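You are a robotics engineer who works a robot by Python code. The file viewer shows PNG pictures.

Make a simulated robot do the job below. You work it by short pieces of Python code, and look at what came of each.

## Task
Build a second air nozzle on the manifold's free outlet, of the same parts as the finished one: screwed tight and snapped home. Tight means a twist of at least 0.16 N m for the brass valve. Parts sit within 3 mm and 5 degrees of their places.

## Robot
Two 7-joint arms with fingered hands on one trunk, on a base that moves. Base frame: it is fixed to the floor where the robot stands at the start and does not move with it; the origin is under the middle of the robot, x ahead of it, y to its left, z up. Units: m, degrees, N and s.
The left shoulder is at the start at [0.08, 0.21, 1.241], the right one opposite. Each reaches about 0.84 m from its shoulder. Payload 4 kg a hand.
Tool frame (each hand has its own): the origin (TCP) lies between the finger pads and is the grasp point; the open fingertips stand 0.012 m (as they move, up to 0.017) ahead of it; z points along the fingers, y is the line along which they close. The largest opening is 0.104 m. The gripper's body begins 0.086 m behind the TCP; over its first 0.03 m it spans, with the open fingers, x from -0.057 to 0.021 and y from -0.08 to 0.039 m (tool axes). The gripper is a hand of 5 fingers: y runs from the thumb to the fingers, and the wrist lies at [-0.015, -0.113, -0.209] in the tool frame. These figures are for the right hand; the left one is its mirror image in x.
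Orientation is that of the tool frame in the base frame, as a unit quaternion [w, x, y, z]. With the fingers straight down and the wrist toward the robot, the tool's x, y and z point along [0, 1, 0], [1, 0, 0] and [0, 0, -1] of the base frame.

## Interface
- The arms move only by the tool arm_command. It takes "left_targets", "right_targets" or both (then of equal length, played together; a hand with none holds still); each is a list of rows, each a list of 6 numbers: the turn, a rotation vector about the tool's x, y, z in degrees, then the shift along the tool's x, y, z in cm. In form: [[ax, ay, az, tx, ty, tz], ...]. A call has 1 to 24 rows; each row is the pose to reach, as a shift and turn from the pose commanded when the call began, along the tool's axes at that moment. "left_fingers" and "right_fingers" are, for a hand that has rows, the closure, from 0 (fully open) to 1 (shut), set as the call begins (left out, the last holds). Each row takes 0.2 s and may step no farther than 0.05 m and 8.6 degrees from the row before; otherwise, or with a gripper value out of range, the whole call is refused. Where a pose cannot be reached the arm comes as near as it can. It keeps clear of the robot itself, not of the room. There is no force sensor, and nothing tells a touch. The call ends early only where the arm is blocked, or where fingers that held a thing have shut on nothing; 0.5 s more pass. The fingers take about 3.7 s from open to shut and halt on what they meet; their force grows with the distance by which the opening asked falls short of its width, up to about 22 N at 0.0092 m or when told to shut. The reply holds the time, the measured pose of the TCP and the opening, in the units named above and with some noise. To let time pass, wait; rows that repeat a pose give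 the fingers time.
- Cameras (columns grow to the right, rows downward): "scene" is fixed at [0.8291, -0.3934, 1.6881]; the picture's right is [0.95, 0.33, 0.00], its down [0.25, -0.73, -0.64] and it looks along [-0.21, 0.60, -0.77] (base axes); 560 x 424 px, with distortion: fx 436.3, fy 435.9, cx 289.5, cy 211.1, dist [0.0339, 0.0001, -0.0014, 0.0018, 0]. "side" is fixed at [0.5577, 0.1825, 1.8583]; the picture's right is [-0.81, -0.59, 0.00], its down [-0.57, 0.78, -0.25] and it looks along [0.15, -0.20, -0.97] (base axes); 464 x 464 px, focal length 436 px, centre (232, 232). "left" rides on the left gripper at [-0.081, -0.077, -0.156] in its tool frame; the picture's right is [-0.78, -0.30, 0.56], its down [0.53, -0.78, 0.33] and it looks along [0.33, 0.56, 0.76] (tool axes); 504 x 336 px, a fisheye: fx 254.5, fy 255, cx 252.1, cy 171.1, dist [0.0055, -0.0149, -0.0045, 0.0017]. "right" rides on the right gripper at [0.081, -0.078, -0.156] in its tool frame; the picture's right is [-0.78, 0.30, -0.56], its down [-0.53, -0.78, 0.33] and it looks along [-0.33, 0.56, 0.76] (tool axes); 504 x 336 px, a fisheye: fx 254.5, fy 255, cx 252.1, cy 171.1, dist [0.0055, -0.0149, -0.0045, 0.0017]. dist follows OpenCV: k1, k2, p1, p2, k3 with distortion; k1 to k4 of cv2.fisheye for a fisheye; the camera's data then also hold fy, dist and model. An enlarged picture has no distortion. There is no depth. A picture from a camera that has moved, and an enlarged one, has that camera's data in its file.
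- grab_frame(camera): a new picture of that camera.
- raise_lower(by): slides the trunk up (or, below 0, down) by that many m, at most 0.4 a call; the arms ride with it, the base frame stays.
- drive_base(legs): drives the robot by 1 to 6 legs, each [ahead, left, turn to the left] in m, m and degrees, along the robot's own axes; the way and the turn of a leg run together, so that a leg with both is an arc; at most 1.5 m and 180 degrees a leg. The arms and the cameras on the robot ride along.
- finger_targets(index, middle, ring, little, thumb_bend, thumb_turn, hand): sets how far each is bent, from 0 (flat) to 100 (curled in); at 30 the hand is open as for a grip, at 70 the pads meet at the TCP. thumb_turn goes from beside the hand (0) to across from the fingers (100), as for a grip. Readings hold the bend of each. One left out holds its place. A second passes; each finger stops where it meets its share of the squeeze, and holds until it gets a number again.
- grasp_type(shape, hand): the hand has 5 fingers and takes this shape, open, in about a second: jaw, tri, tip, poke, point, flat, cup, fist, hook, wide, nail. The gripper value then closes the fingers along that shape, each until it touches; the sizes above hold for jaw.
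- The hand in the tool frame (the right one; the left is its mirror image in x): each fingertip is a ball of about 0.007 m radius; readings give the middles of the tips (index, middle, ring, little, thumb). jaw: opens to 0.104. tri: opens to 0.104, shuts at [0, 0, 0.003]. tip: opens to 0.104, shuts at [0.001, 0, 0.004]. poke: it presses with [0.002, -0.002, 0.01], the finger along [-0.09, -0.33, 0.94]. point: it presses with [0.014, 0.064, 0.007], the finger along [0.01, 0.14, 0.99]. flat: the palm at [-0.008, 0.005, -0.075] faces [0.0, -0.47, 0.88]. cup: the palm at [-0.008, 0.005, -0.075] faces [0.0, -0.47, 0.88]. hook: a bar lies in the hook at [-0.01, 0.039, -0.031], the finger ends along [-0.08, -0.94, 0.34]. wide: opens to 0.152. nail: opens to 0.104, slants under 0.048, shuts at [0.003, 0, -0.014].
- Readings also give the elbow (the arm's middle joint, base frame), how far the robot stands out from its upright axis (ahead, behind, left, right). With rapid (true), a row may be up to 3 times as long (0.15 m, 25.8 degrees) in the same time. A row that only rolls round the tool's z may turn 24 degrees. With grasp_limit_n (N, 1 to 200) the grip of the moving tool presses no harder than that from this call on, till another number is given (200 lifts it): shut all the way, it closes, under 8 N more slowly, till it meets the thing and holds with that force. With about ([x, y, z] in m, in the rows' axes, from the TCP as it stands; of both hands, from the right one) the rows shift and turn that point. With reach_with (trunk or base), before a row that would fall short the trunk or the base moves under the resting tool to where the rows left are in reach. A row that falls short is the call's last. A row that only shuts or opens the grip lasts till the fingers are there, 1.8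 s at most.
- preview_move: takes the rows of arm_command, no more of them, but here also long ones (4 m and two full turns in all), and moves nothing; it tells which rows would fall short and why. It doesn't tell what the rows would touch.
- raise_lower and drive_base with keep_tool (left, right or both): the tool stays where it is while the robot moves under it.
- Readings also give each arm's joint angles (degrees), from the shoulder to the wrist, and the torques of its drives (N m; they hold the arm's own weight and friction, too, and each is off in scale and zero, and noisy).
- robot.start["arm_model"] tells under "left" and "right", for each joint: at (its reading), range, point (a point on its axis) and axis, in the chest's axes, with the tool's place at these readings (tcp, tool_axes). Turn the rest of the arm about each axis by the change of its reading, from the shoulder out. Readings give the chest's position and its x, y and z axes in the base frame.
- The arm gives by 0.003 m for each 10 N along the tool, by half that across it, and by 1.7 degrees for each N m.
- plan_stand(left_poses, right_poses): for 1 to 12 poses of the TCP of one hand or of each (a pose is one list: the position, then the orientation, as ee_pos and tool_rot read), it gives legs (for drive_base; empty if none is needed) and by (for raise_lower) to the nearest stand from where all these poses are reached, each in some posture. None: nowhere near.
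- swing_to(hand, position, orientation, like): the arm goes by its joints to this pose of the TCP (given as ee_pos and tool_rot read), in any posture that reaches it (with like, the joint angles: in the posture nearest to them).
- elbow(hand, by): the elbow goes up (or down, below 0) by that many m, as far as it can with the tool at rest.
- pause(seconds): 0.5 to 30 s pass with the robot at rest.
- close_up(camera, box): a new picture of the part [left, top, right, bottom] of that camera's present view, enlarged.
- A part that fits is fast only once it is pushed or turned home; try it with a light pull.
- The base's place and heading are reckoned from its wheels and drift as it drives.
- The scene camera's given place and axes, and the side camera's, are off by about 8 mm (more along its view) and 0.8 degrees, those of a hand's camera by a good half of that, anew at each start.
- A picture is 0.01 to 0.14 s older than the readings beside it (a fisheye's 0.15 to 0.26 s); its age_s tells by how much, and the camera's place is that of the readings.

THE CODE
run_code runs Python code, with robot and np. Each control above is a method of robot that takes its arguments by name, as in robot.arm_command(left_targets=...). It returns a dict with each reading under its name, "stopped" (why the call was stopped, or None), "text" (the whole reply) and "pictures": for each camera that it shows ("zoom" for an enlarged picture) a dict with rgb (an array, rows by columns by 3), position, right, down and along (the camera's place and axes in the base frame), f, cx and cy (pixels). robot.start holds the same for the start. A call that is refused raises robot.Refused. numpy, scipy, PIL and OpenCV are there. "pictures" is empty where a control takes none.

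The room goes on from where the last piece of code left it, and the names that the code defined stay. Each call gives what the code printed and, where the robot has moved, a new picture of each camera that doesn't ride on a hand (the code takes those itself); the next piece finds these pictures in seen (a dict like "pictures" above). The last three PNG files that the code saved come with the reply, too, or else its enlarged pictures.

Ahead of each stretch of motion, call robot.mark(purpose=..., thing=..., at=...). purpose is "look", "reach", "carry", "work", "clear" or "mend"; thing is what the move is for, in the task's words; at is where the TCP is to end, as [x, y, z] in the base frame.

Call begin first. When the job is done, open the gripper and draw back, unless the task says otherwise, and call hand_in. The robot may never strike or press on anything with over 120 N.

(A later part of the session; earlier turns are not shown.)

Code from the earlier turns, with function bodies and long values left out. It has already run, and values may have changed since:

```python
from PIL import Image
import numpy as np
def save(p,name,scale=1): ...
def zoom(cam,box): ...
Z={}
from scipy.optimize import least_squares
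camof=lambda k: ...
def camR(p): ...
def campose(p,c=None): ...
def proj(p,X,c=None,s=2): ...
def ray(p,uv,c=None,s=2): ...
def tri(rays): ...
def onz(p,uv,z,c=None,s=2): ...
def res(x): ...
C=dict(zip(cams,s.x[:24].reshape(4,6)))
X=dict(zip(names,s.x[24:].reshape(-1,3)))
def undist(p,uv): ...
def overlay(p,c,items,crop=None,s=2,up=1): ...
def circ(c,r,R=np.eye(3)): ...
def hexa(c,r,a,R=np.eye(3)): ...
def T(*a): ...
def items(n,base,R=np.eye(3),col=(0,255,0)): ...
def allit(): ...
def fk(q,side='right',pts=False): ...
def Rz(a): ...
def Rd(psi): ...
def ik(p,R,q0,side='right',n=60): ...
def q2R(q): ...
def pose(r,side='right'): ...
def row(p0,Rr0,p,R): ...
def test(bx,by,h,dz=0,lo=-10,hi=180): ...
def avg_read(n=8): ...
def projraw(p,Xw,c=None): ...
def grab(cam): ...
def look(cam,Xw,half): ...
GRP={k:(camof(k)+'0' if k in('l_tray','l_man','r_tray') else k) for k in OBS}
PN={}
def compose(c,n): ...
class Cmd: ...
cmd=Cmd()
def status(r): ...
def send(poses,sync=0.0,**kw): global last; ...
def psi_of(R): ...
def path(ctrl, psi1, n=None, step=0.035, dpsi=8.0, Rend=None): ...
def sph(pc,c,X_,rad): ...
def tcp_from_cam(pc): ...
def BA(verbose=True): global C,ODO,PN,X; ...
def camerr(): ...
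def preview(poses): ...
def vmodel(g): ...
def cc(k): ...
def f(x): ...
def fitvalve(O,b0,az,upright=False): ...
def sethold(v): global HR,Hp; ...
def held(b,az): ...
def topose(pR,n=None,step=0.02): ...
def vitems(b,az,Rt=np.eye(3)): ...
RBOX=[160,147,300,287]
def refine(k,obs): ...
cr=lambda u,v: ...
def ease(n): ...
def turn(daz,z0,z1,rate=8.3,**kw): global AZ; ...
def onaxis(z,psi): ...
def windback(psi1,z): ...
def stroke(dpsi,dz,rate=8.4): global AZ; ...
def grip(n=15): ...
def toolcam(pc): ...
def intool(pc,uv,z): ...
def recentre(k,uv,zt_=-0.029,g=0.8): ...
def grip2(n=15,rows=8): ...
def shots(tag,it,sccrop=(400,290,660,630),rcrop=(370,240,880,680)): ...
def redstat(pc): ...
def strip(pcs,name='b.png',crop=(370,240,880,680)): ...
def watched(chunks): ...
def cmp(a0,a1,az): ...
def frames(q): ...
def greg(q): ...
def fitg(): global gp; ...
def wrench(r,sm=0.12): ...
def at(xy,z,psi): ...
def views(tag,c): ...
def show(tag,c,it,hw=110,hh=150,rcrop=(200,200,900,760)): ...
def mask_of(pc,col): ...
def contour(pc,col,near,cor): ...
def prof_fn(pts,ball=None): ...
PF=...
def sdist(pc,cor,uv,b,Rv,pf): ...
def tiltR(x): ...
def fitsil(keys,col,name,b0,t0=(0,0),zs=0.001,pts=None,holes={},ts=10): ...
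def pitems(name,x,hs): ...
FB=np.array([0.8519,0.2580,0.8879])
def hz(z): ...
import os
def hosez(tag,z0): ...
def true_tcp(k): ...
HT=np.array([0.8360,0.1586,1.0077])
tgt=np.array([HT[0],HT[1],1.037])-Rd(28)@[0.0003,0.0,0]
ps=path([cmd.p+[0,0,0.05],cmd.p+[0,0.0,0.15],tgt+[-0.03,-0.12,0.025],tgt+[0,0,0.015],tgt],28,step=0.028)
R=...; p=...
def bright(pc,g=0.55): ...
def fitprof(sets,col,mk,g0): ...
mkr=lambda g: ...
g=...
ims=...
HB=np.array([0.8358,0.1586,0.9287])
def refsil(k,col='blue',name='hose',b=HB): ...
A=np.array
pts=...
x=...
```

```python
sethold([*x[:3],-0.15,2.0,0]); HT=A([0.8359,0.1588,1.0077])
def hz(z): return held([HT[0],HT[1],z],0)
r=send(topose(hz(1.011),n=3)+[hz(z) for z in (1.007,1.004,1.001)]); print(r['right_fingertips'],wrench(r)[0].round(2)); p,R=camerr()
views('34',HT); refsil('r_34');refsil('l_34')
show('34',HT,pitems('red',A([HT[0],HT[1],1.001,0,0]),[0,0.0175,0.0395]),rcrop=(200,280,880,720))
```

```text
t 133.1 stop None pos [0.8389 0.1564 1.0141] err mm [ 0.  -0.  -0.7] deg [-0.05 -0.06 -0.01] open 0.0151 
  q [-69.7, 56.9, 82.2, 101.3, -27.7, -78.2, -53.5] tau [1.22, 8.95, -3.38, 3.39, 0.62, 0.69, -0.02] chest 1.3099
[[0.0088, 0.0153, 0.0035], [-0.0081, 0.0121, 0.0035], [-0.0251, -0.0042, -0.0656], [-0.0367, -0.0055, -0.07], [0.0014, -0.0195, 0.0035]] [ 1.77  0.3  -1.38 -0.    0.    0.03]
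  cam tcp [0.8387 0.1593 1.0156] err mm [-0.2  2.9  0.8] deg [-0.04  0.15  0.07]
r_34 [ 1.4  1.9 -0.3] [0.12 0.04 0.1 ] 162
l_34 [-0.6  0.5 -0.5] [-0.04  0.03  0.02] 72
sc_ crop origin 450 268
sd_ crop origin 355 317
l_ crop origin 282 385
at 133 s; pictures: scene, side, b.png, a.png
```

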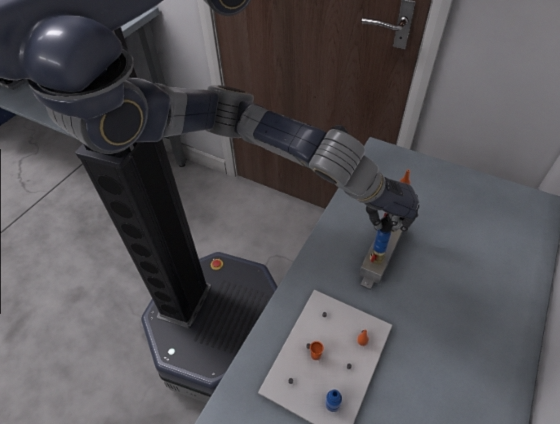

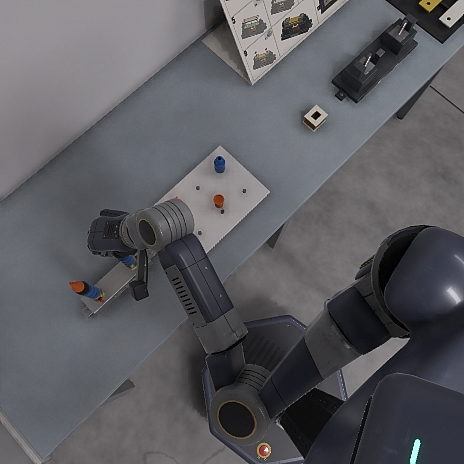

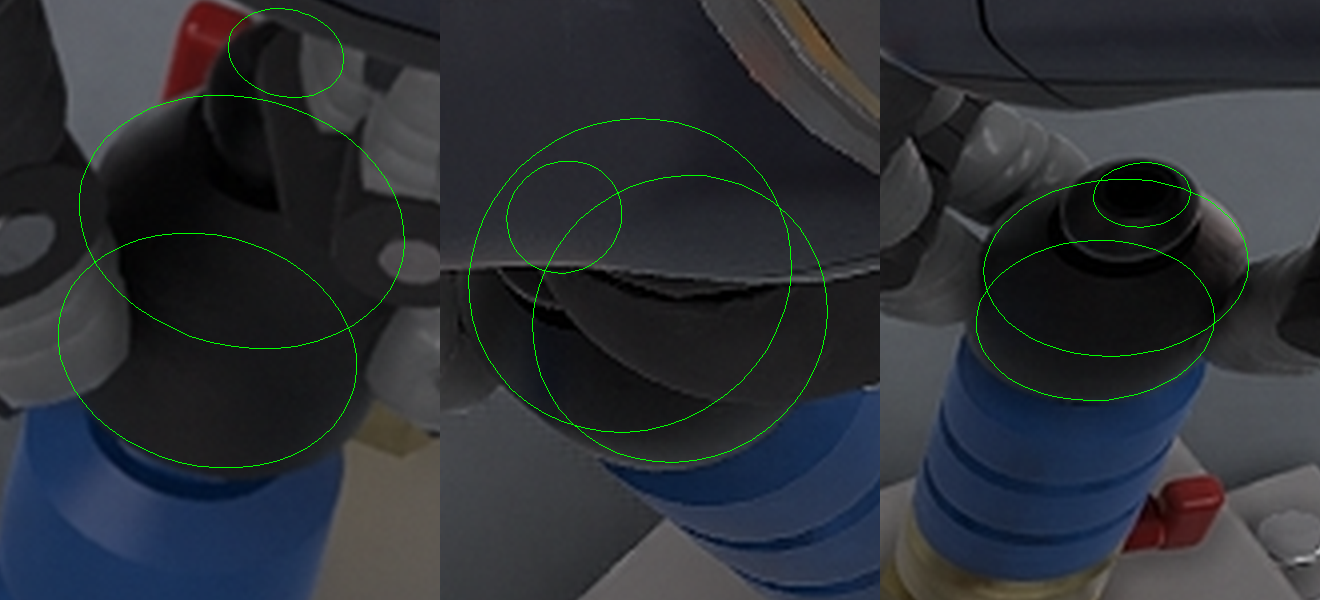

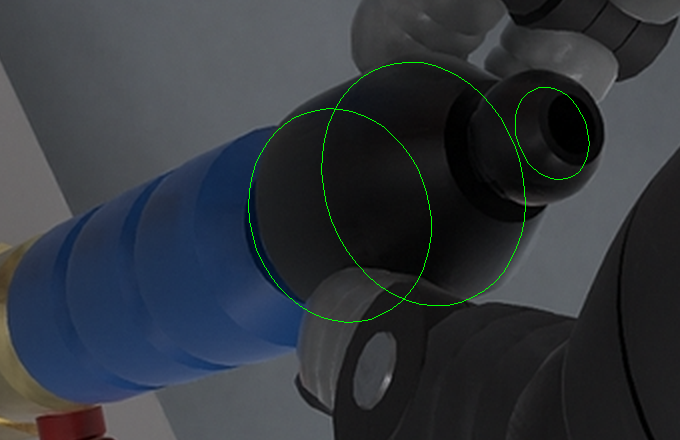

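```python
cmd.p=cmd.p+[0.0008,-0.0003,-0.0005]
robot.mark(purpose='work',thing='black reducer',at=[float(a) for a in hz(0.9932)[0]])
r=send([hz(z) for z in (0.9995,0.997,0.9945,0.992,0.9895,0.9875,0.986)]); print(r['right_fingertips'],wrench(r)[0].round(2)); p,R=camerr()
views('35',HT); refsil('r_35');refsil('l_35')
show('35',HT,pitems('red',A([HT[0],HT[1],0.9932,0,0]),[0,0.0175,0.0395]),rcrop=(200,280,880,720))
```

```text
t 134.7 stop None pos [0.8387 0.1565 1.0055] err mm [-0.2  0.1  5.7] deg [ 0.03 -0.38 -0.26] open 0.0149 
  q [-70.4, 55.5, 83.2, 100.9, -26.0, -76.7, -53.4] tau [1.0, 5.64, -0.46, 0.8, -0.38, -0.18, -0.05] chest 1.3117
[[0.0088, 0.0153, 0.0035], [-0.0081, 0.0121, 0.0035], [-0.0251, -0.0042, -0.0656], [-0.0367, -0.0055, -0.07], [0.0004, -0.0189, 0.0032]] [  1.71   1.27 -12.58  -0.01   0.03  -0.01]
  cam tcp [0.8381 0.1587 1.0077] err mm [-0.8  2.2  7.9] deg [ 0.02 -0.41 -0.14]
r_35 [ 0.6  1.2 -0.3] [0.08 0.   0.09] 156
l_35 [-0.5  0.6 -1. ] [-0.04  0.05  0.02] 66
sc_ crop origin 450 268
sd_ crop origin 355 317
l_ crop origin 268 393
at 135 s; pictures: scene, side, b.png, a.png
```

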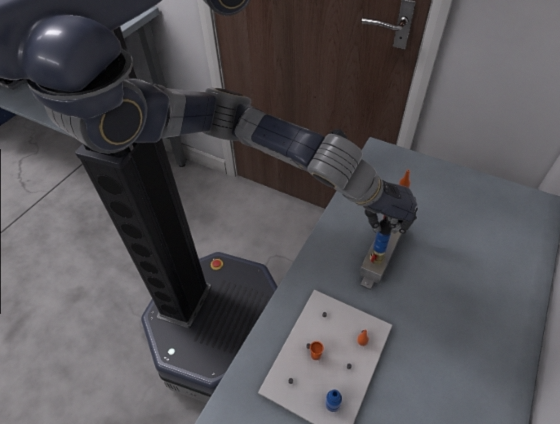

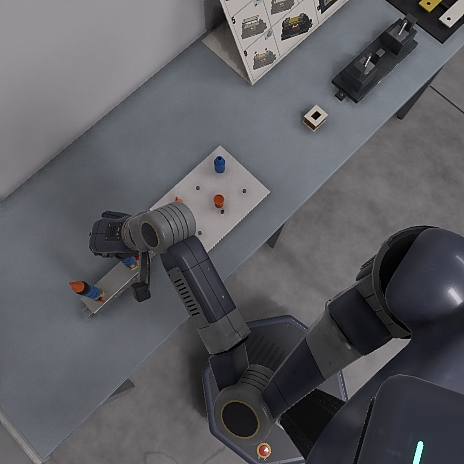

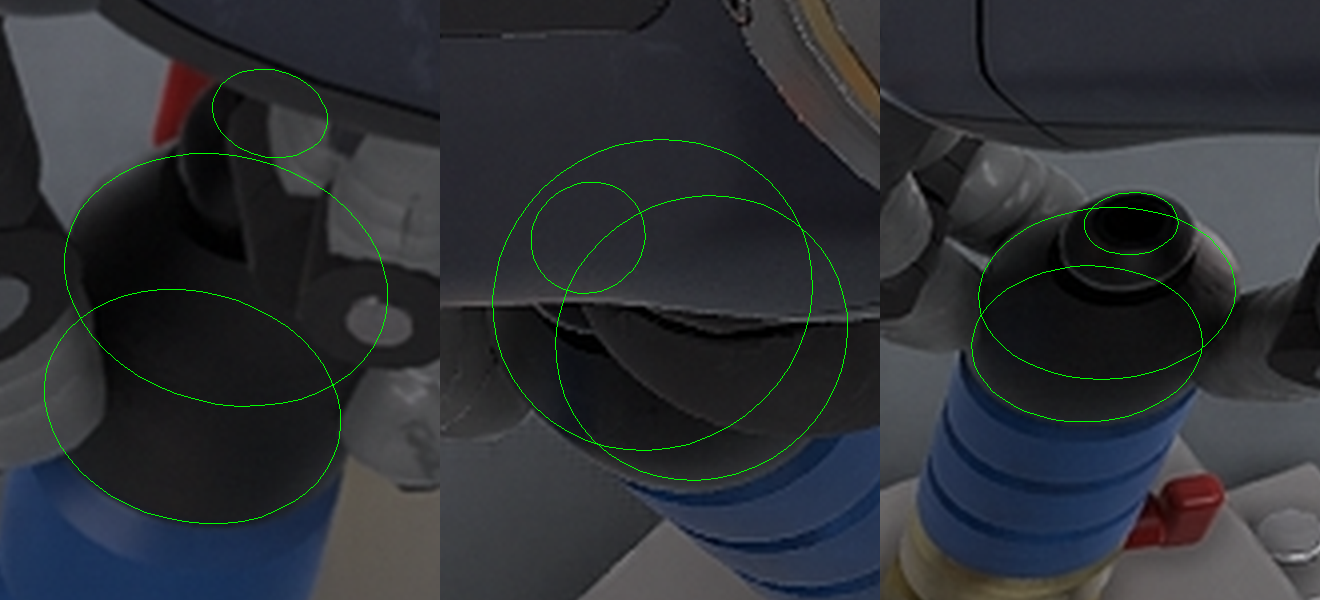

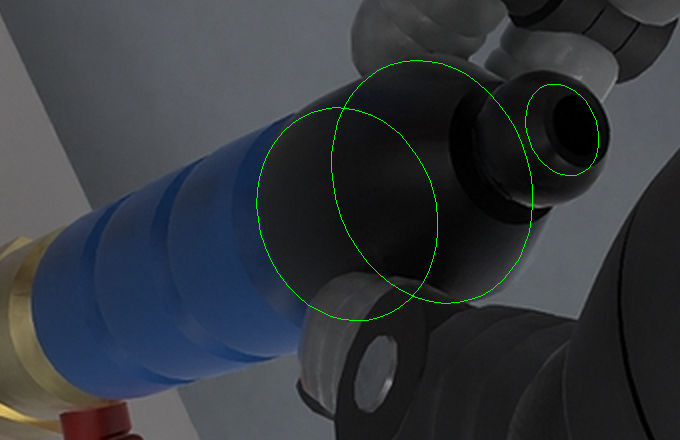

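```python
r=send([hz(z) for z in (0.9895,0.993,0.9945,0.9955)]); print(r['right_fingertips'],wrench(r)[0].round(2)); p,R=camerr()
views('36',HT); refsil('r_36');refsil('l_36')
show('36',HT,pitems('red',A([HT[0],HT[1],0.9932,0,0]),[0]),rcrop=(200,280,880,720)); os.remove('a.png')
```

```text
t 135.8 stop None pos [0.8379 0.1567 1.0095] err mm [-1.   0.3  0.2] deg [-0.09  0.09 -0.11] open 0.015 
  q [-70.5, 56.6, 83.4, 101.4, -27.3, -77.3, -53.9] tau [1.2, 9.16, -4.05, 4.66, 0.85, 0.35, -0.01] chest 1.3099
[[0.0088, 0.0153, 0.0035], [-0.0081, 0.0121, 0.0035], [-0.0251, -0.0042, -0.0656], [-0.0367, -0.0055, -0.07], [0.0004, -0.0189, 0.0032]] [-1.43 -0.6   3.14  0.08 -0.01  0.1 ]
  cam tcp [0.8371 0.1583 1.009 ] err mm [-1.8  1.9 -0.3] deg [ 0.    0.11 -0.11]
r_36 [0.9 0.3 0. ] [0.07 0.02 0.05] 155
l_36 [-0.1  0.2 -1.8] [-0.01  0.09  0.  ] 67
sc_ crop origin 450 268
sd_ crop origin 355 317
l_ crop origin 271 395
at 136 s; pictures: scene, side, b.png
```

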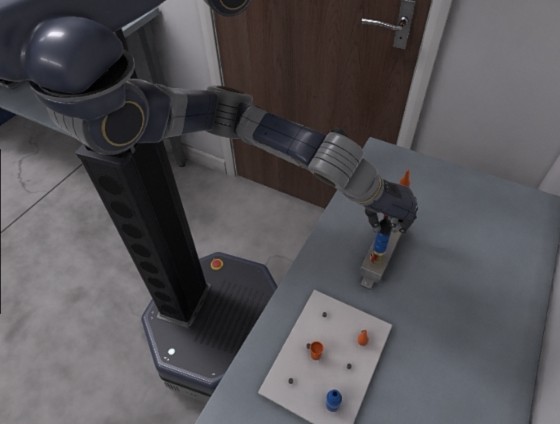

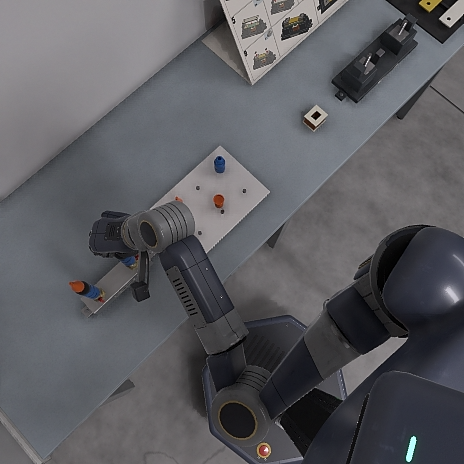

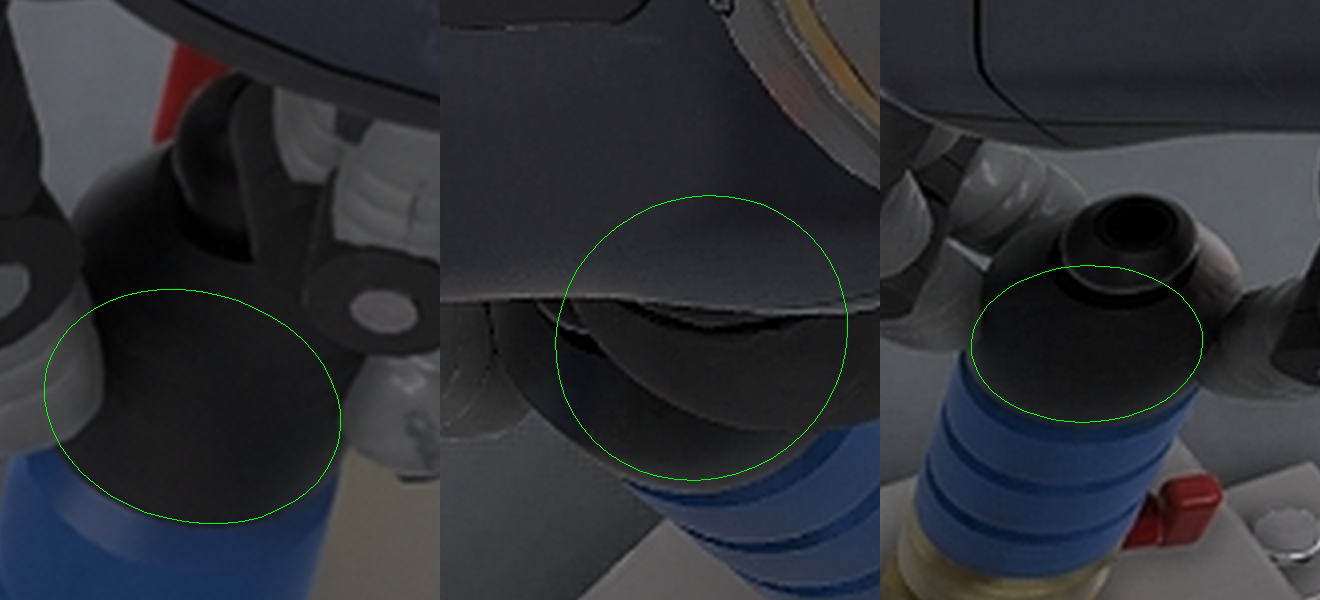

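```python
r=send([hz(0.9972)]); print(wrench(r)[0].round(2))
Z['sc_37']=look('scene',HT,47)
it=pitems('red',A([HT[0],HT[1],0.9932,0,0]),[0])
Image.fromarray(np.hstack([A(overlay(bright(Z[k]),C['scene'],it,crop=(450,400,670,580),up=2)) for k in('sc_35','sc_37')])).save('a.png')
```

```text
t 136.1 stop None pos [0.838  0.157  1.0099] err mm [-0.9  0.6 -1.1] deg [-0.09  0.09 -0.16] open 0.0149 
  q [-70.4, 56.7, 83.2, 101.4, -27.5, -77.4, -53.8] tau [1.16, 11.45, -5.61, 4.93, 1.29, 0.67, 0.15] chest 1.3099
[-0.82  0.45  7.28  0.    0.05 -0.04]
at 136 s; pictures: scene, side, a.png
```

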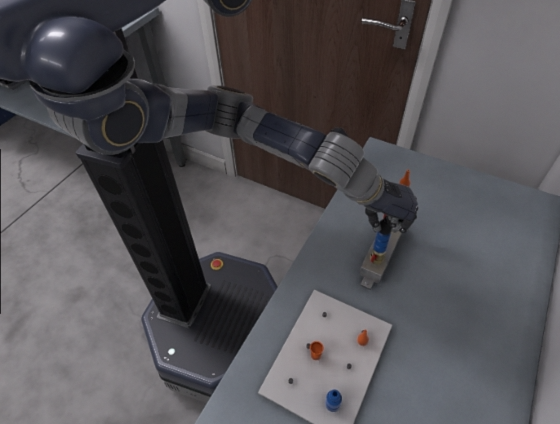

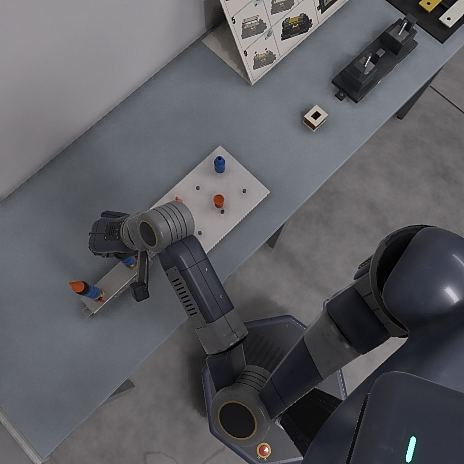

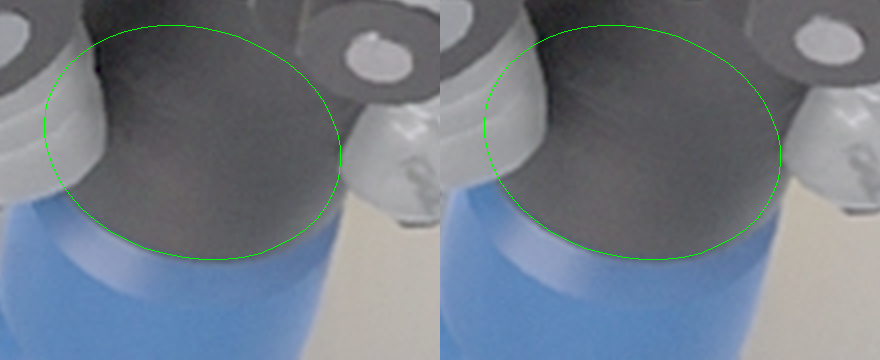

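```python
mkt=lambda g:prof_fn([(0,g[0]),(0.005,g[1]),(g[2],g[1]),(g[3],g[4]),(0.0465,g[5])])
g=fitprof([('r_2f',A([*X['tip'][:2],0.8589])),('sc_v',A([*X['tip'][:2],0.8589])),('sc_fin',FB+[0,0,0.1355]),('r_2m',FB+[0,0,0.1355]),('l_man',FB+[0,0,0.1355])][:4],'orange',mkt,[0.01,0.0105,0.015,0.025,0.005,0.0027]); PF['tip']=mkt(g)
PS=-5
tgt=at(X['tip'],0.8725,PS)
p1=hz(0.9942)[0]; R1=hz(0.9942)[1]
keep=cmd.p.copy(); cmd.p=p1
ps=path([p1+[0,0,0.03],p1+[0,-0.005,0.06],p1+[0.005,-0.1,0.05],tgt+[0,0,0.13],tgt+[0,0,0.06],tgt+[0,0,0.025]],PS,step=0.028)
print(A([q[0] for q in ps]).round(3)[:9])
cmd.p=keep
if preview(ps+[(tgt,Rd(PS))]):
    robot.mark(purpose='clear',thing='black reducer',at=[float(p1[0]),float(p1[1]),1.06])
    r=send([hz(0.9942)]*3,right_fingers=0.58)
    if r['right_opening']>0.038:
        robot.mark(purpose='reach',thing='pointed orange nozzle tip',at=[float(a) for a in tgt])
        r=send(ps); p,R=camerr()
        Z['r_40']=zoom('right',[120,130,320,330])
        overlay(Z['r_40'],C['right'],pitems('tip',A([*X['tip'][:2],0.8589,0,0]),[0,g[2],0.0465])+[(X[n],(255,0,0)) for n in('pt','pv','B')]).save('a.png')
```

```text
[ 9.85 10.26 15.04 25.37  5.25  2.94 -0.13 -0.15  0.09  0.03 -0.11 -1.44  0.66  0.12] [95, 103, 129, 147]
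[[0.839 0.156 1.018]
 [0.839 0.156 1.038]
 [0.839 0.147 1.061]
 [0.84  0.122 1.064]
 [0.842 0.097 1.062]
 [0.843 0.072 1.057]
 [0.844 0.049 1.048]
 [0.844 0.026 1.036]
 [0.845 0.006 1.021]]
every row is in reach
t 137.3 stop None pos [0.8382 0.1561 1.009 ] err mm [-0.7 -0.3  1. ] deg [-0.11 -0.16 -0.11] open 0.0428 
  q [-70.4, 56.6, 83.2, 101.3, -27.3, -77.3, -53.8] tau [1.15, 8.49, -3.36, 3.56, 0.58, 0.5, 0.02] chest 1.3103
t 141.3 stop None pos [ 0.8453 -0.0213  0.898 ] err mm [-0.   0.1  0.5] deg [ 0.32 -0.01  0.22] open 0.0436 
  q [-56.7, 49.3, 100.5, 95.2, -21.5, -58.3, -47.8] tau [1.31, 7.85, -3.25, 4.32, 0.38, 0.53, 0.06] chest 1.3116
  cam tcp [ 0.8466 -0.0191  0.899 ] err mm [1.3 2.3 1.5] deg [0.29 0.05 0.32]
at 141 s; pictures: scene, side, a.png
```

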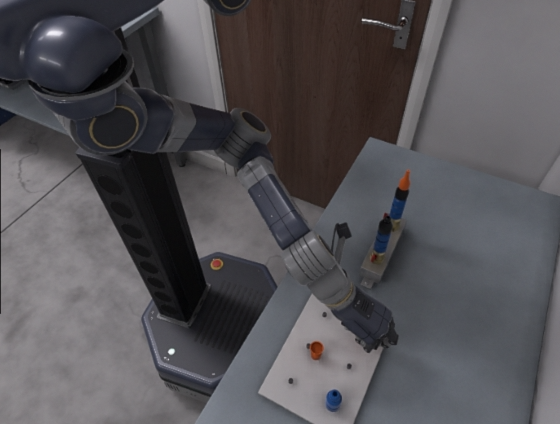

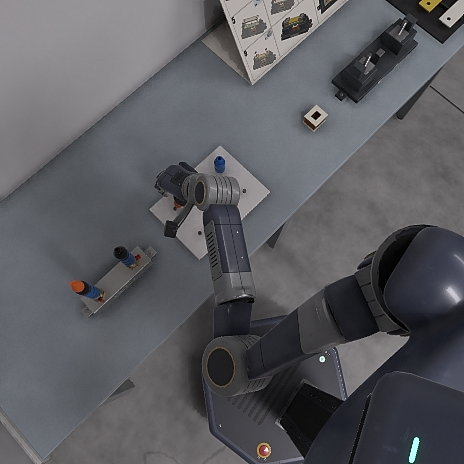

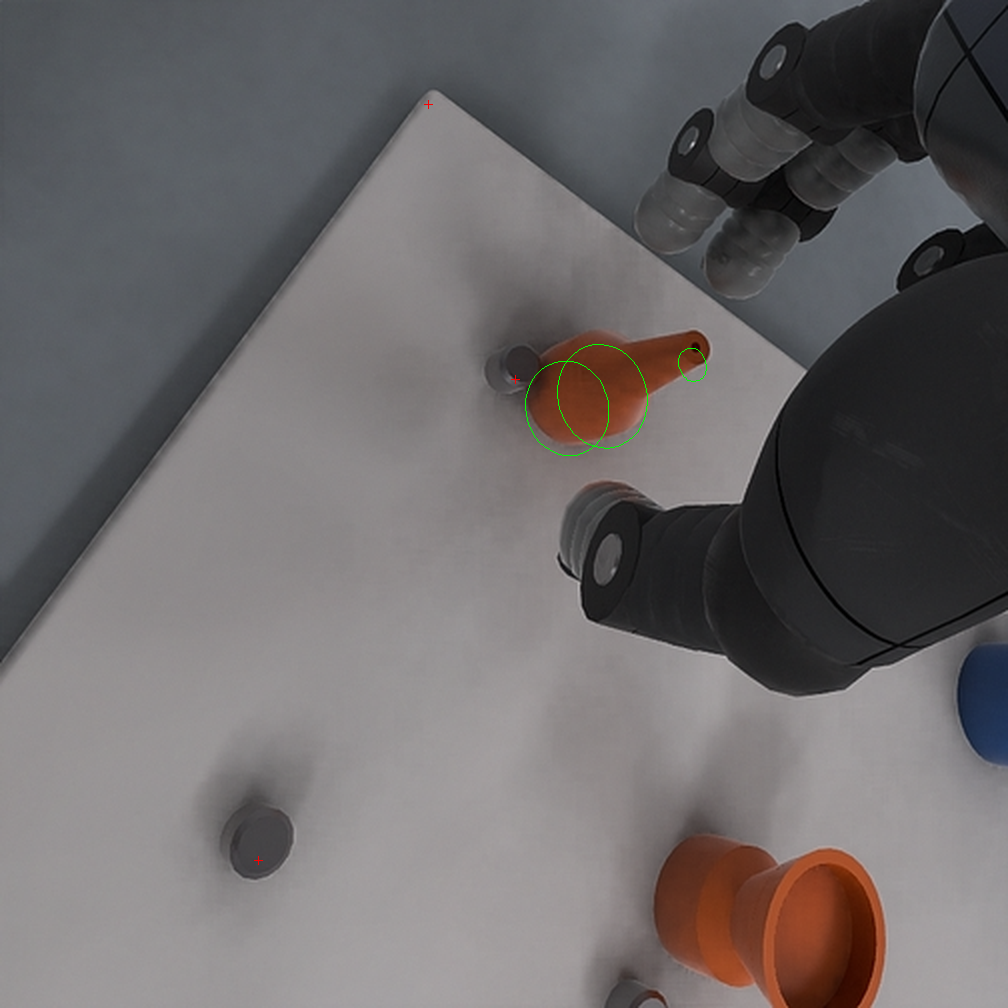

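```python
refine('r_40',dict(tip=(695,347),pt=(521,362),pv=(262,841),flare=(824,937),B=(433,90)))
pt_,Rt_=true_tcp('r_40'); print(pt_,(pt_-cmd.p)*1000)
zz=(pt_[2]+cmd.p[2]+0.001)/2
it=intool(Z['r_40'],(695,347),zz-X['tip'][2]); print(it)
cmd.p=A([*(X['tip']-Rt_@it)[:2],zz]); print(cmd.p)
RT=A([0.8359,0.1588,1.0327])
Z['sc_40']=look('scene',RT,47); Z['sd_40']=look('side',RT,39); Z['l_40']=look('left',RT,42)
tgt=A([*X['tip'][:2],0.8725])-Rd(PS)@[0.0005,0.0005,0]
r=send(path([tgt],PS,n=4),right_fingers=0.65); print(r['right_fingertips'],wrench(r)[0].round(2)); p,R=camerr()
refsil('l_40'); show('40',RT,[(circ(RT,0.003),(0,255,0))],hh=100)
Z['r_41']=zoom('right',RBOX)
overlay(toolcam(Z['r_41']),C['right'],[(circ([.0005,.0005,0.8725-X['tip'][2]],0.003),(0,255,0)),(circ([.0005,.0005,0.0136],0.0099),(0,255,0))],crop=(300,150,950,750)).save('a.png')
```

```text
r_40 [-0.6  2.8 -0.2] [-0.09 -0.01  0.01] [ 0.9 -0.1 -1.4  1.3  1.  -1.6 -0.   1.3 -1.1 -0.2]
[ 0.8438 -0.0199  0.8978] [-1.5451  1.4921  0.2777]
[-0.0003  0.0027 -0.0073]
[ 0.8438 -0.02    0.8981]
t 142.5 stop None pos [ 0.8469 -0.0222  0.8725] err mm [ 1.  -1.2  0. ] deg [ 0.32 -0.01  0.22] open 0.0353 
  q [-56.3, 46.7, 101.6, 91.0, -18.8, -54.7, -47.9] tau [0.81, 6.93, -2.85, 4.96, 0.47, 0.58, 0.0] chest 1.3116
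[[0.0078, 0.0253, 0.0049], [-0.0091, 0.0258, 0.004], [-0.025, -0.007, -0.0551], [-0.0374, -0.008, -0.0607], [0.0001, -0.0257, 0.0031]] [ 0.29 -0.22 -0.41 -0.01 -0.05  0.01]
  cam tcp [ 0.848  -0.0213  0.8706] err mm [ 2.1 -0.3 -1.9] deg [0.33 0.09 0.25]
l_40 [-0.1  0.4 -2. ] [-0.01  0.07  0.01] 60
sc_ crop origin 450 318
sd_ crop origin 354 359
l_ crop origin 269 448
at 143 s; pictures: scene, side, b.png, a.png
```

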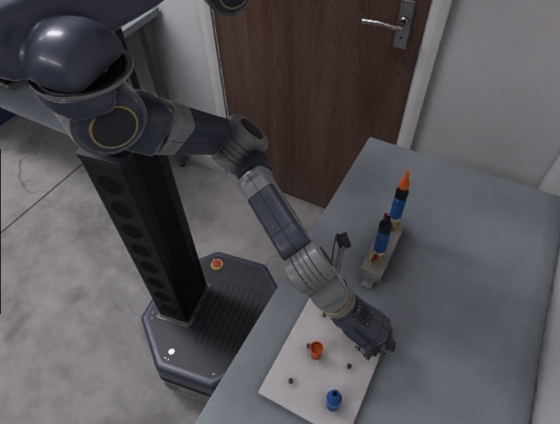

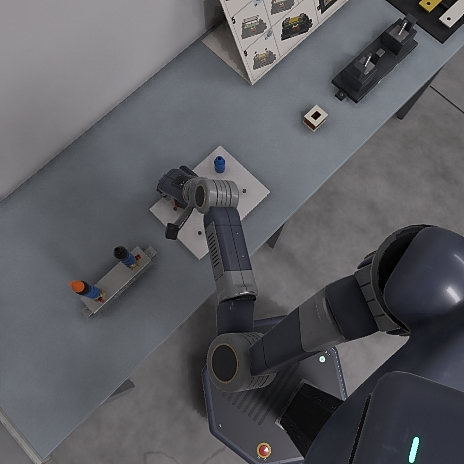

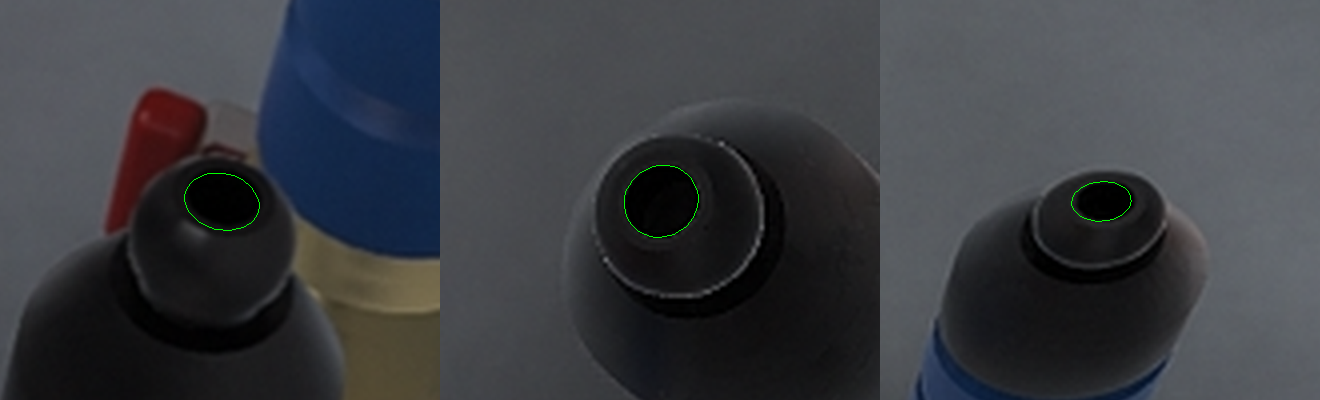

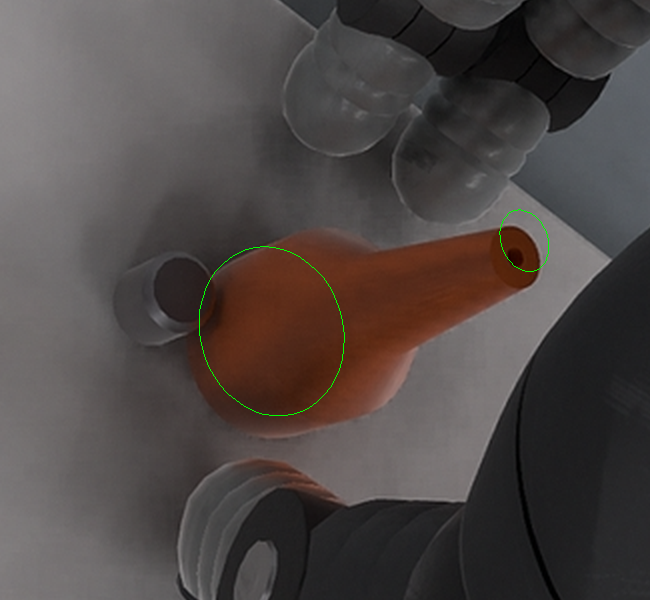

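```python
it=intool(Z['r_41'],(815,407),0.8722-X['tip'][2]); print(it)
d=(it-[0.0005,0.0,0])*[1,1,0]
r=send([(cmd.p+cmd.R@d*0.8,cmd.R)]*5,right_fingers=1.0,grasp_limit_n=16); print(r['right_fingertips'],wrench(r)[0].round(2)); p,R=camerr()
Z['r_42']=zoom('right',RBOX)
overlay(toolcam(Z['r_42']),C['right'],[(circ([.0005,.0005,0.8725-X['tip'][2]],0.003),(0,255,0)),(circ([.0005,.0005,0.0136],0.0099),(0,255,0))],crop=(400,250,900,700)).save('a.png')
```

```text
[ 0.0012 -0.0018 -0.0332]
t 144.0 stop None pos [ 0.8468 -0.0199  0.8713] err mm [ 2.3  0.4 -1.2] deg [ 0.32 -0.01  0.22] open 0.0131 
  q [-56.7, 46.7, 101.8, 91.4, -18.8, -54.8, -47.8] tau [1.06, 6.97, -2.87, 4.58, 0.47, 0.56, 0.02] chest 1.3116
[[0.0088, 0.0131, 0.0044], [-0.008, 0.0135, 0.0042], [-0.0259, -0.0072, -0.0559], [-0.0349, -0.0081, -0.0632], [0.0004, -0.0159, 0.0027]] [ 1.01 -0.2  -1.41  0.01 -0.03  0.  ]
  cam tcp [ 0.8462 -0.02    0.8733] err mm [1.7 0.3 0.8] deg [0.37 0.02 0.31]
at 144 s; pictures: scene, side, a.png
```

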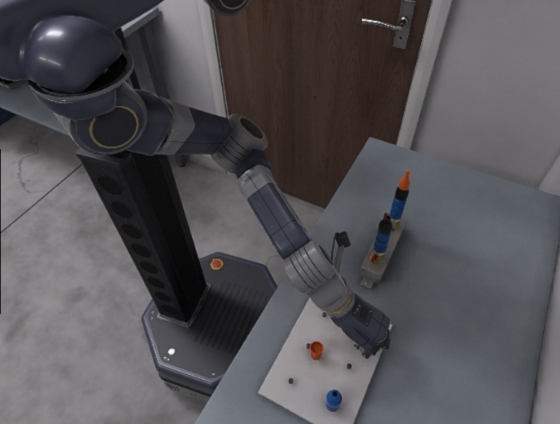

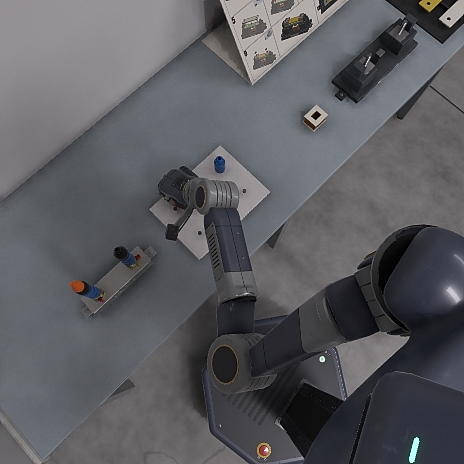

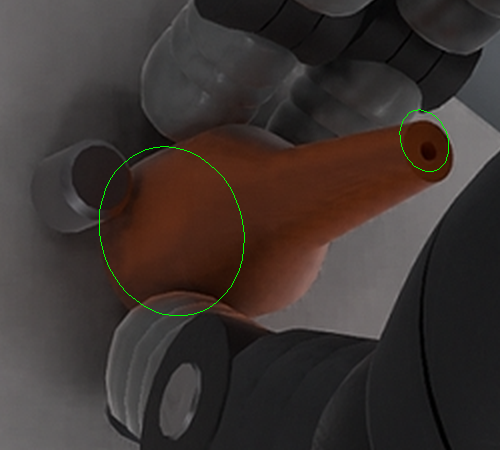

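```python
cmd.p=cmd.p+[0.0012,0.0006,0]
tgt=A([RT[0],RT[1],1.059])-Rd(28)@[-0.0003,0.0,0]
ps=path([cmd.p+[0,0,0.05],cmd.p+[0,0.0,0.16],tgt+[0.005,-0.11,0.022],tgt+[0,0,0.016],tgt],28,step=0.026)
print(A([q[0] for q in ps]).round(3)[-9:])
if preview(ps):
    robot.mark(purpose='carry',thing='pointed orange nozzle tip',at=[float(RT[0]),float(RT[1]),1.04])
    r=send(ps); p,R=camerr(); print(r['right_fingertips'],wrench(r)[0].round(2))
    views('43',RT); refsil('r_43'); refsil('l_43')
    x=fitsil(['r_43','sc_43','sd_43','l_43'],'orange','tip',(p+cmd.p)/2+R@[-0.0003,0,0.0135])
    show('43',RT+[0,0,0.02],pitems('tip',x,[0,0.015,0.0465])+[(circ(RT,0.003),(255,0,255))],rcrop=(100,250,900,800))
```

```text
[[0.844 0.    1.043]
 [0.843 0.019 1.059]
 [0.842 0.04  1.07 ]
 [0.84  0.064 1.076]
 [0.839 0.088 1.078]
 [0.838 0.112 1.077]
 [0.837 0.136 1.074]
 [0.836 0.154 1.067]
 [0.836 0.159 1.059]]
every row is in reach
t 147.7 stop None pos [0.8368 0.1576 1.0581] err mm [ 1.  -1.5 -0.9] deg [ 0.39 -0.24  0.25] open 0.0132 
  q [-66.6, 61.8, 75.5, 102.5, -33.7, -86.1, -51.8] tau [1.0, 9.25, -3.22, 2.87, 0.68, 0.56, 0.04] chest 1.3111
  cam tcp [0.8362 0.1599 1.0589] err mm [ 0.5  0.8 -0.1] deg [ 0.35 -0.07  0.29]
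[[0.0088, 0.0131, 0.0044], [-0.0086, 0.0121, 0.0038], [-0.0258, -0.0053, -0.0647], [-0.0367, -0.0045, -0.0707], [-0.0001, -0.0156, 0.003]] [ 1.28  0.65 -1.59  0.02 -0.02 -0.02]
r_43 [ 1.6  0.1 -2.9] [0.08 0.02 0.06] 130
l_43 [-0.3  0.4 -1.2] [-0.03  0.09  0.01] 65
tip [0.8365 0.1602 1.0463] tilt [1.6  1.04] dr 0.07 {'r_43': 145, 'sc_43': 51, 'sd_43': 34, 'l_43': 33} rms mm 0.26
sc_ crop origin 471 190
sd_ crop origin 323 282
l_ crop origin 284 364
at 148 s; pictures: scene, side, b.png, a.png
```

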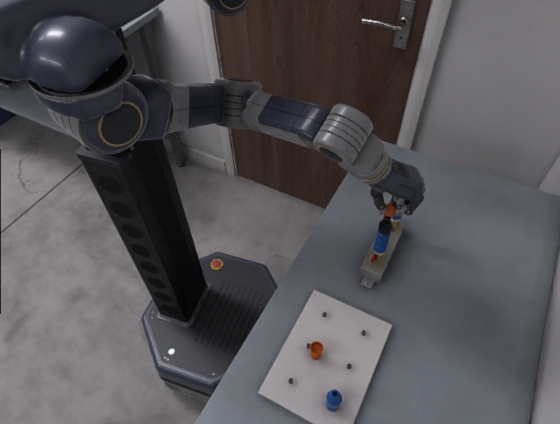

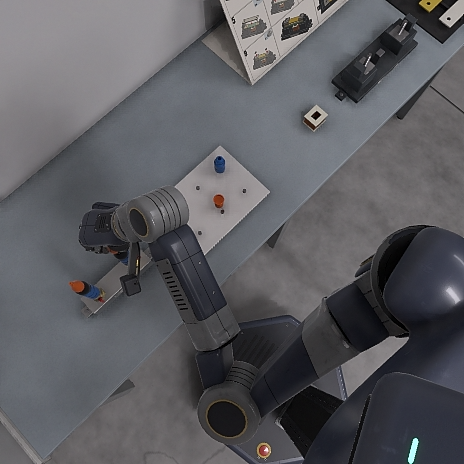

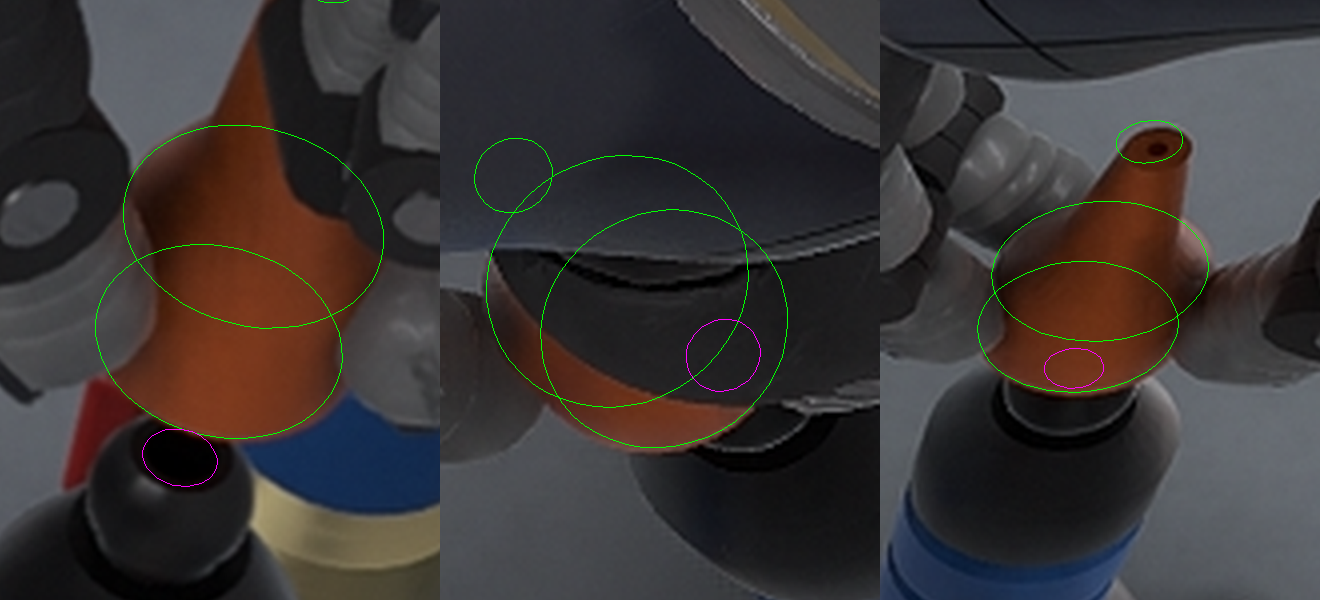

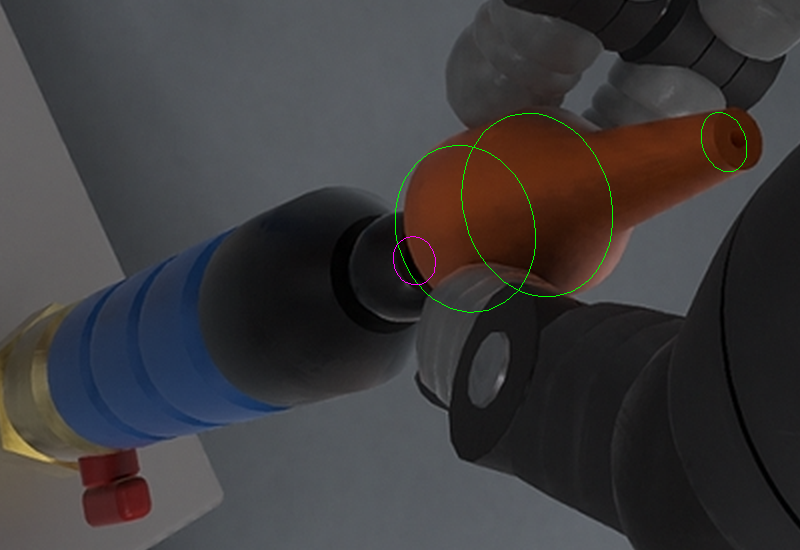

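```python
def refsil2(k):
    S_=[(contour(Z[k],'blue',None,None),HB,'hose'),(contour(Z[k],'black',None,None),A([RT[0],RT[1],0.9932]),'red')]; n=np.zeros(6); c0=C[camof(k)]
    f1=lambda n,P,b,nm: sdist(Z[k],c0+n,P,b,np.eye(3),PF[nm])
    for gate in(0.0025,0.001,0.0005):
        Q=[(P[np.abs(f1(n,P,b,nm))<gate],b,nm) for P,b,nm in S_]
        s=least_squares(lambda n:np.concatenate([f1(n,*q)/0.0005 for q in Q]+[n/np.array([.001,.001,.0005]+[.002]*3)]),n,x_scale=1e-3,loss='soft_l1'); n=s.x
    PN[k]=n;GRP[k]=k; print(k,(n[:3]*1000).round(1),np.degrees(n[3:]).round(2),[len(q[0]) for q in Q])
refsil2('r_43')
b0=A([.8363,.1595,1.0457]); hl={'l_43':(284+278/2,364+149/2)}
fitsil(['sc_43','sd_43','l_43'],'orange','tip',b0,holes=hl)
x=fitsil(['r_43','sc_43','sd_43','l_43'],'orange','tip',b0,holes={**hl,'r_43':(838,389)})
```

```text
r_43 [-1.9  0.5 -0.3] [-0.02  0.52 -0.06] [128, 54]
tip [0.8364 0.1606 1.0448] tilt [2.96 0.23] dr -0.36 {'sc_43': 72, 'sd_43': 33, 'l_43': 58} rms mm 0.27
tip [0.8363 0.1606 1.045 ] tilt [1.4  1.39] dr -0.14 {'r_43': 181, 'sc_43': 69, 'sd_43': 35, 'l_43': 34} rms mm 0.32
at 148 s; pictures: none, as the robot has not moved
```

```python
sethold([0.8364,0.1604,1.0452,1.9,0.8,0])
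def hz(z): return held([RT[0],RT[1],z],0)
r=send(topose(hz(1.036),n=3)+[hz(z) for z in (1.033,1.031,1.0295)]); print(r['right_fingertips'],wrench(r)[0].round(2)); p,R=camerr()
views('44',RT); refsil('l_44')
x=fitsil(['sc_44','sd_44','l_44'],'orange','tip',A([RT[0],RT[1],1.0295]))
show('44',RT+[0,0,0.01],pitems('tip',A([RT[0],RT[1],1.0295,0,0]),[0,0.015,0.0465]),rcrop=(200,280,880,720)); os.remove('a.png')
```

```text
t 149.5 stop None pos [0.8356 0.1567 1.0424] err mm [ 0.5 -1.2 -0.9] deg [0.15 0.12 0.15] open 0.0134 
  q [-68.2, 59.0, 76.4, 102.3, -32.9, -83.6, -51.4] tau [1.56, 9.11, -3.19, 3.67, 0.26, 0.56, -0.04] chest 1.3107
[[0.0088, 0.0131, 0.0044], [-0.0089, 0.013, 0.004], [-0.0258, -0.0053, -0.0647], [-0.0367, -0.0045, -0.0707], [-0.0001, -0.0156, 0.003]] [ 0.08 -1.06 -0.35  0.    0.    0.01]
  cam tcp [0.8351 0.158  1.0434] err mm [0.  0.1 0.1] deg [0.25 0.24 0.36]
l_44 [-0.3  0.2 -1.5] [-0.02  0.09  0.  ] 64
tip [0.8355 0.1588 1.0286] tilt [1.73 0.08] dr -0.3 {'sc_44': 65, 'sd_44': 24, 'l_44': 55} rms mm 0.3
sc_ crop origin 461 230
sd_ crop origin 339 296
l_ crop origin 266 383
at 150 s; pictures: scene, side, b.png
```

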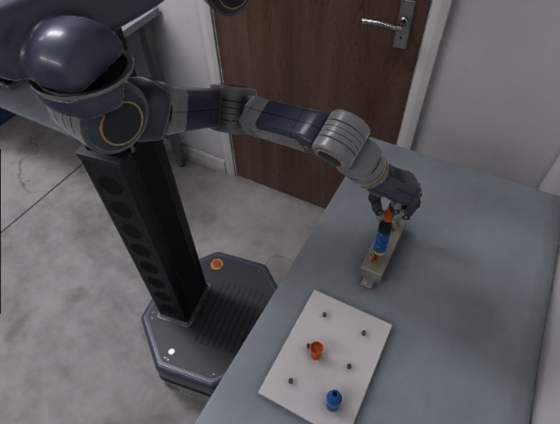

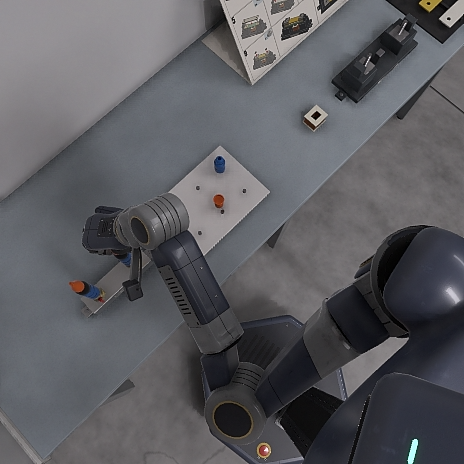

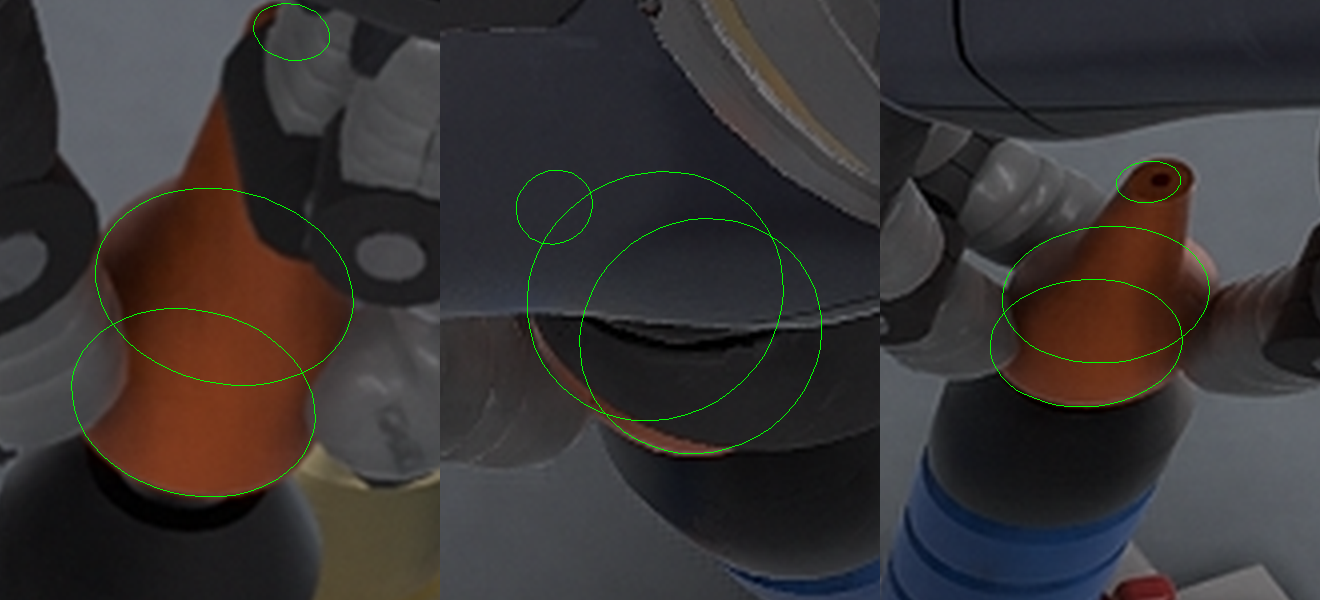

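```python
sethold([0.8356,0.1587,1.029,1.0,-0.2,0])
robot.mark(purpose='work',thing='pointed orange nozzle tip',at=[float(a) for a in hz(1.0235)[0]])
r=send([hz(z) for z in (1.0278,1.0255,1.023,1.0205,1.0185,1.017)]); print(r['right_fingertips'],wrench(r)[0].round(2)); p,R=camerr()
views('45',RT); refsil('l_45')
x=fitsil(['sc_45','l_45'],'orange','tip',A([RT[0],RT[1],1.0235]),zs=0.002)
ith=pitems('tip',A([RT[0],RT[1],1.0235,0,0]),[0,0.0465])
show('45',RT+[0,0,0.01],ith,rcrop=(200,280,880,720)); os.remove('a.png'); os.replace('b.png','c.png')
if x[2]<1.0245:
    r=send([hz(z) for z in (1.0205,1.024,1.026,1.027)]); print(wrench(r)[0].round(2))
    views('46',RT); refsil('l_46'); x=fitsil(['sc_46','l_46'],'orange','tip',A([RT[0],RT[1],1.024]),zs=0.002)
    show('46',RT+[0,0,0.01],ith,rcrop=(200,280,880,720)); os.remove('a.png')
```

```text
t 151.0 stop None pos [0.8364 0.1562 1.0358] err mm [ 1.  -2.1  4.5] deg [ 0.21 -0.32  0.25] open 0.0134 
  q [-68.6, 57.9, 76.5, 101.5, -32.8, -82.2, -50.8] tau [1.63, 5.44, -0.12, 1.58, -0.7, -0.06, -0.09] chest 1.3109
[[0.008, 0.0121, 0.0039], [-0.0078, 0.0122, 0.0035], [-0.0258, -0.0053, -0.0647], [-0.0367, -0.0045, -0.0707], [-0.0001, -0.0156, 0.003]] [  0.84  -0.86 -11.78  -0.    -0.    -0.04]
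  cam tcp [0.8358 0.1602 1.0369] err mm [0.4 2.  5.5] deg [ 0.22 -0.28  0.23]
l_45 [-0.1  1.  -1.4] [-0.06  0.09  0.04] 65
tip [0.8356 0.159  1.0237] tilt [1.41 2.35] dr -0.37 {'sc_45': 69, 'l_45': 56} rms mm 0.27
sc_ crop origin 461 230
sd_ crop origin 339 296
l_ crop origin 276 381
t 151.9 stop None pos [0.835  0.1556 1.0405] err mm [-0.4 -2.7 -0.8] deg [0.19 0.1  0.24] open 0.013 
  q [-68.4, 58.4, 75.7, 102.0, -33.7, -83.4, -50.7] tau [1.53, 9.7, -3.36, 3.48, 0.44, 0.42, -0.04] chest 1.3106
[-0.11 -0.44  0.26  0.04  0.04  0.08]
l_46 [-0.5  0.7 -0.1] [-0.15  0.17  0.02] 61
tip [0.8342 0.1588 1.0262] tilt [2.26 3.15] dr -0.25 {'sc_46': 74, 'l_46': 60} rms mm 0.26
sc_ crop origin 461 230
sd_ crop origin 339 296
l_ crop origin 269 381
at 152 s; pictures: scene, side, c.png, b.png
```

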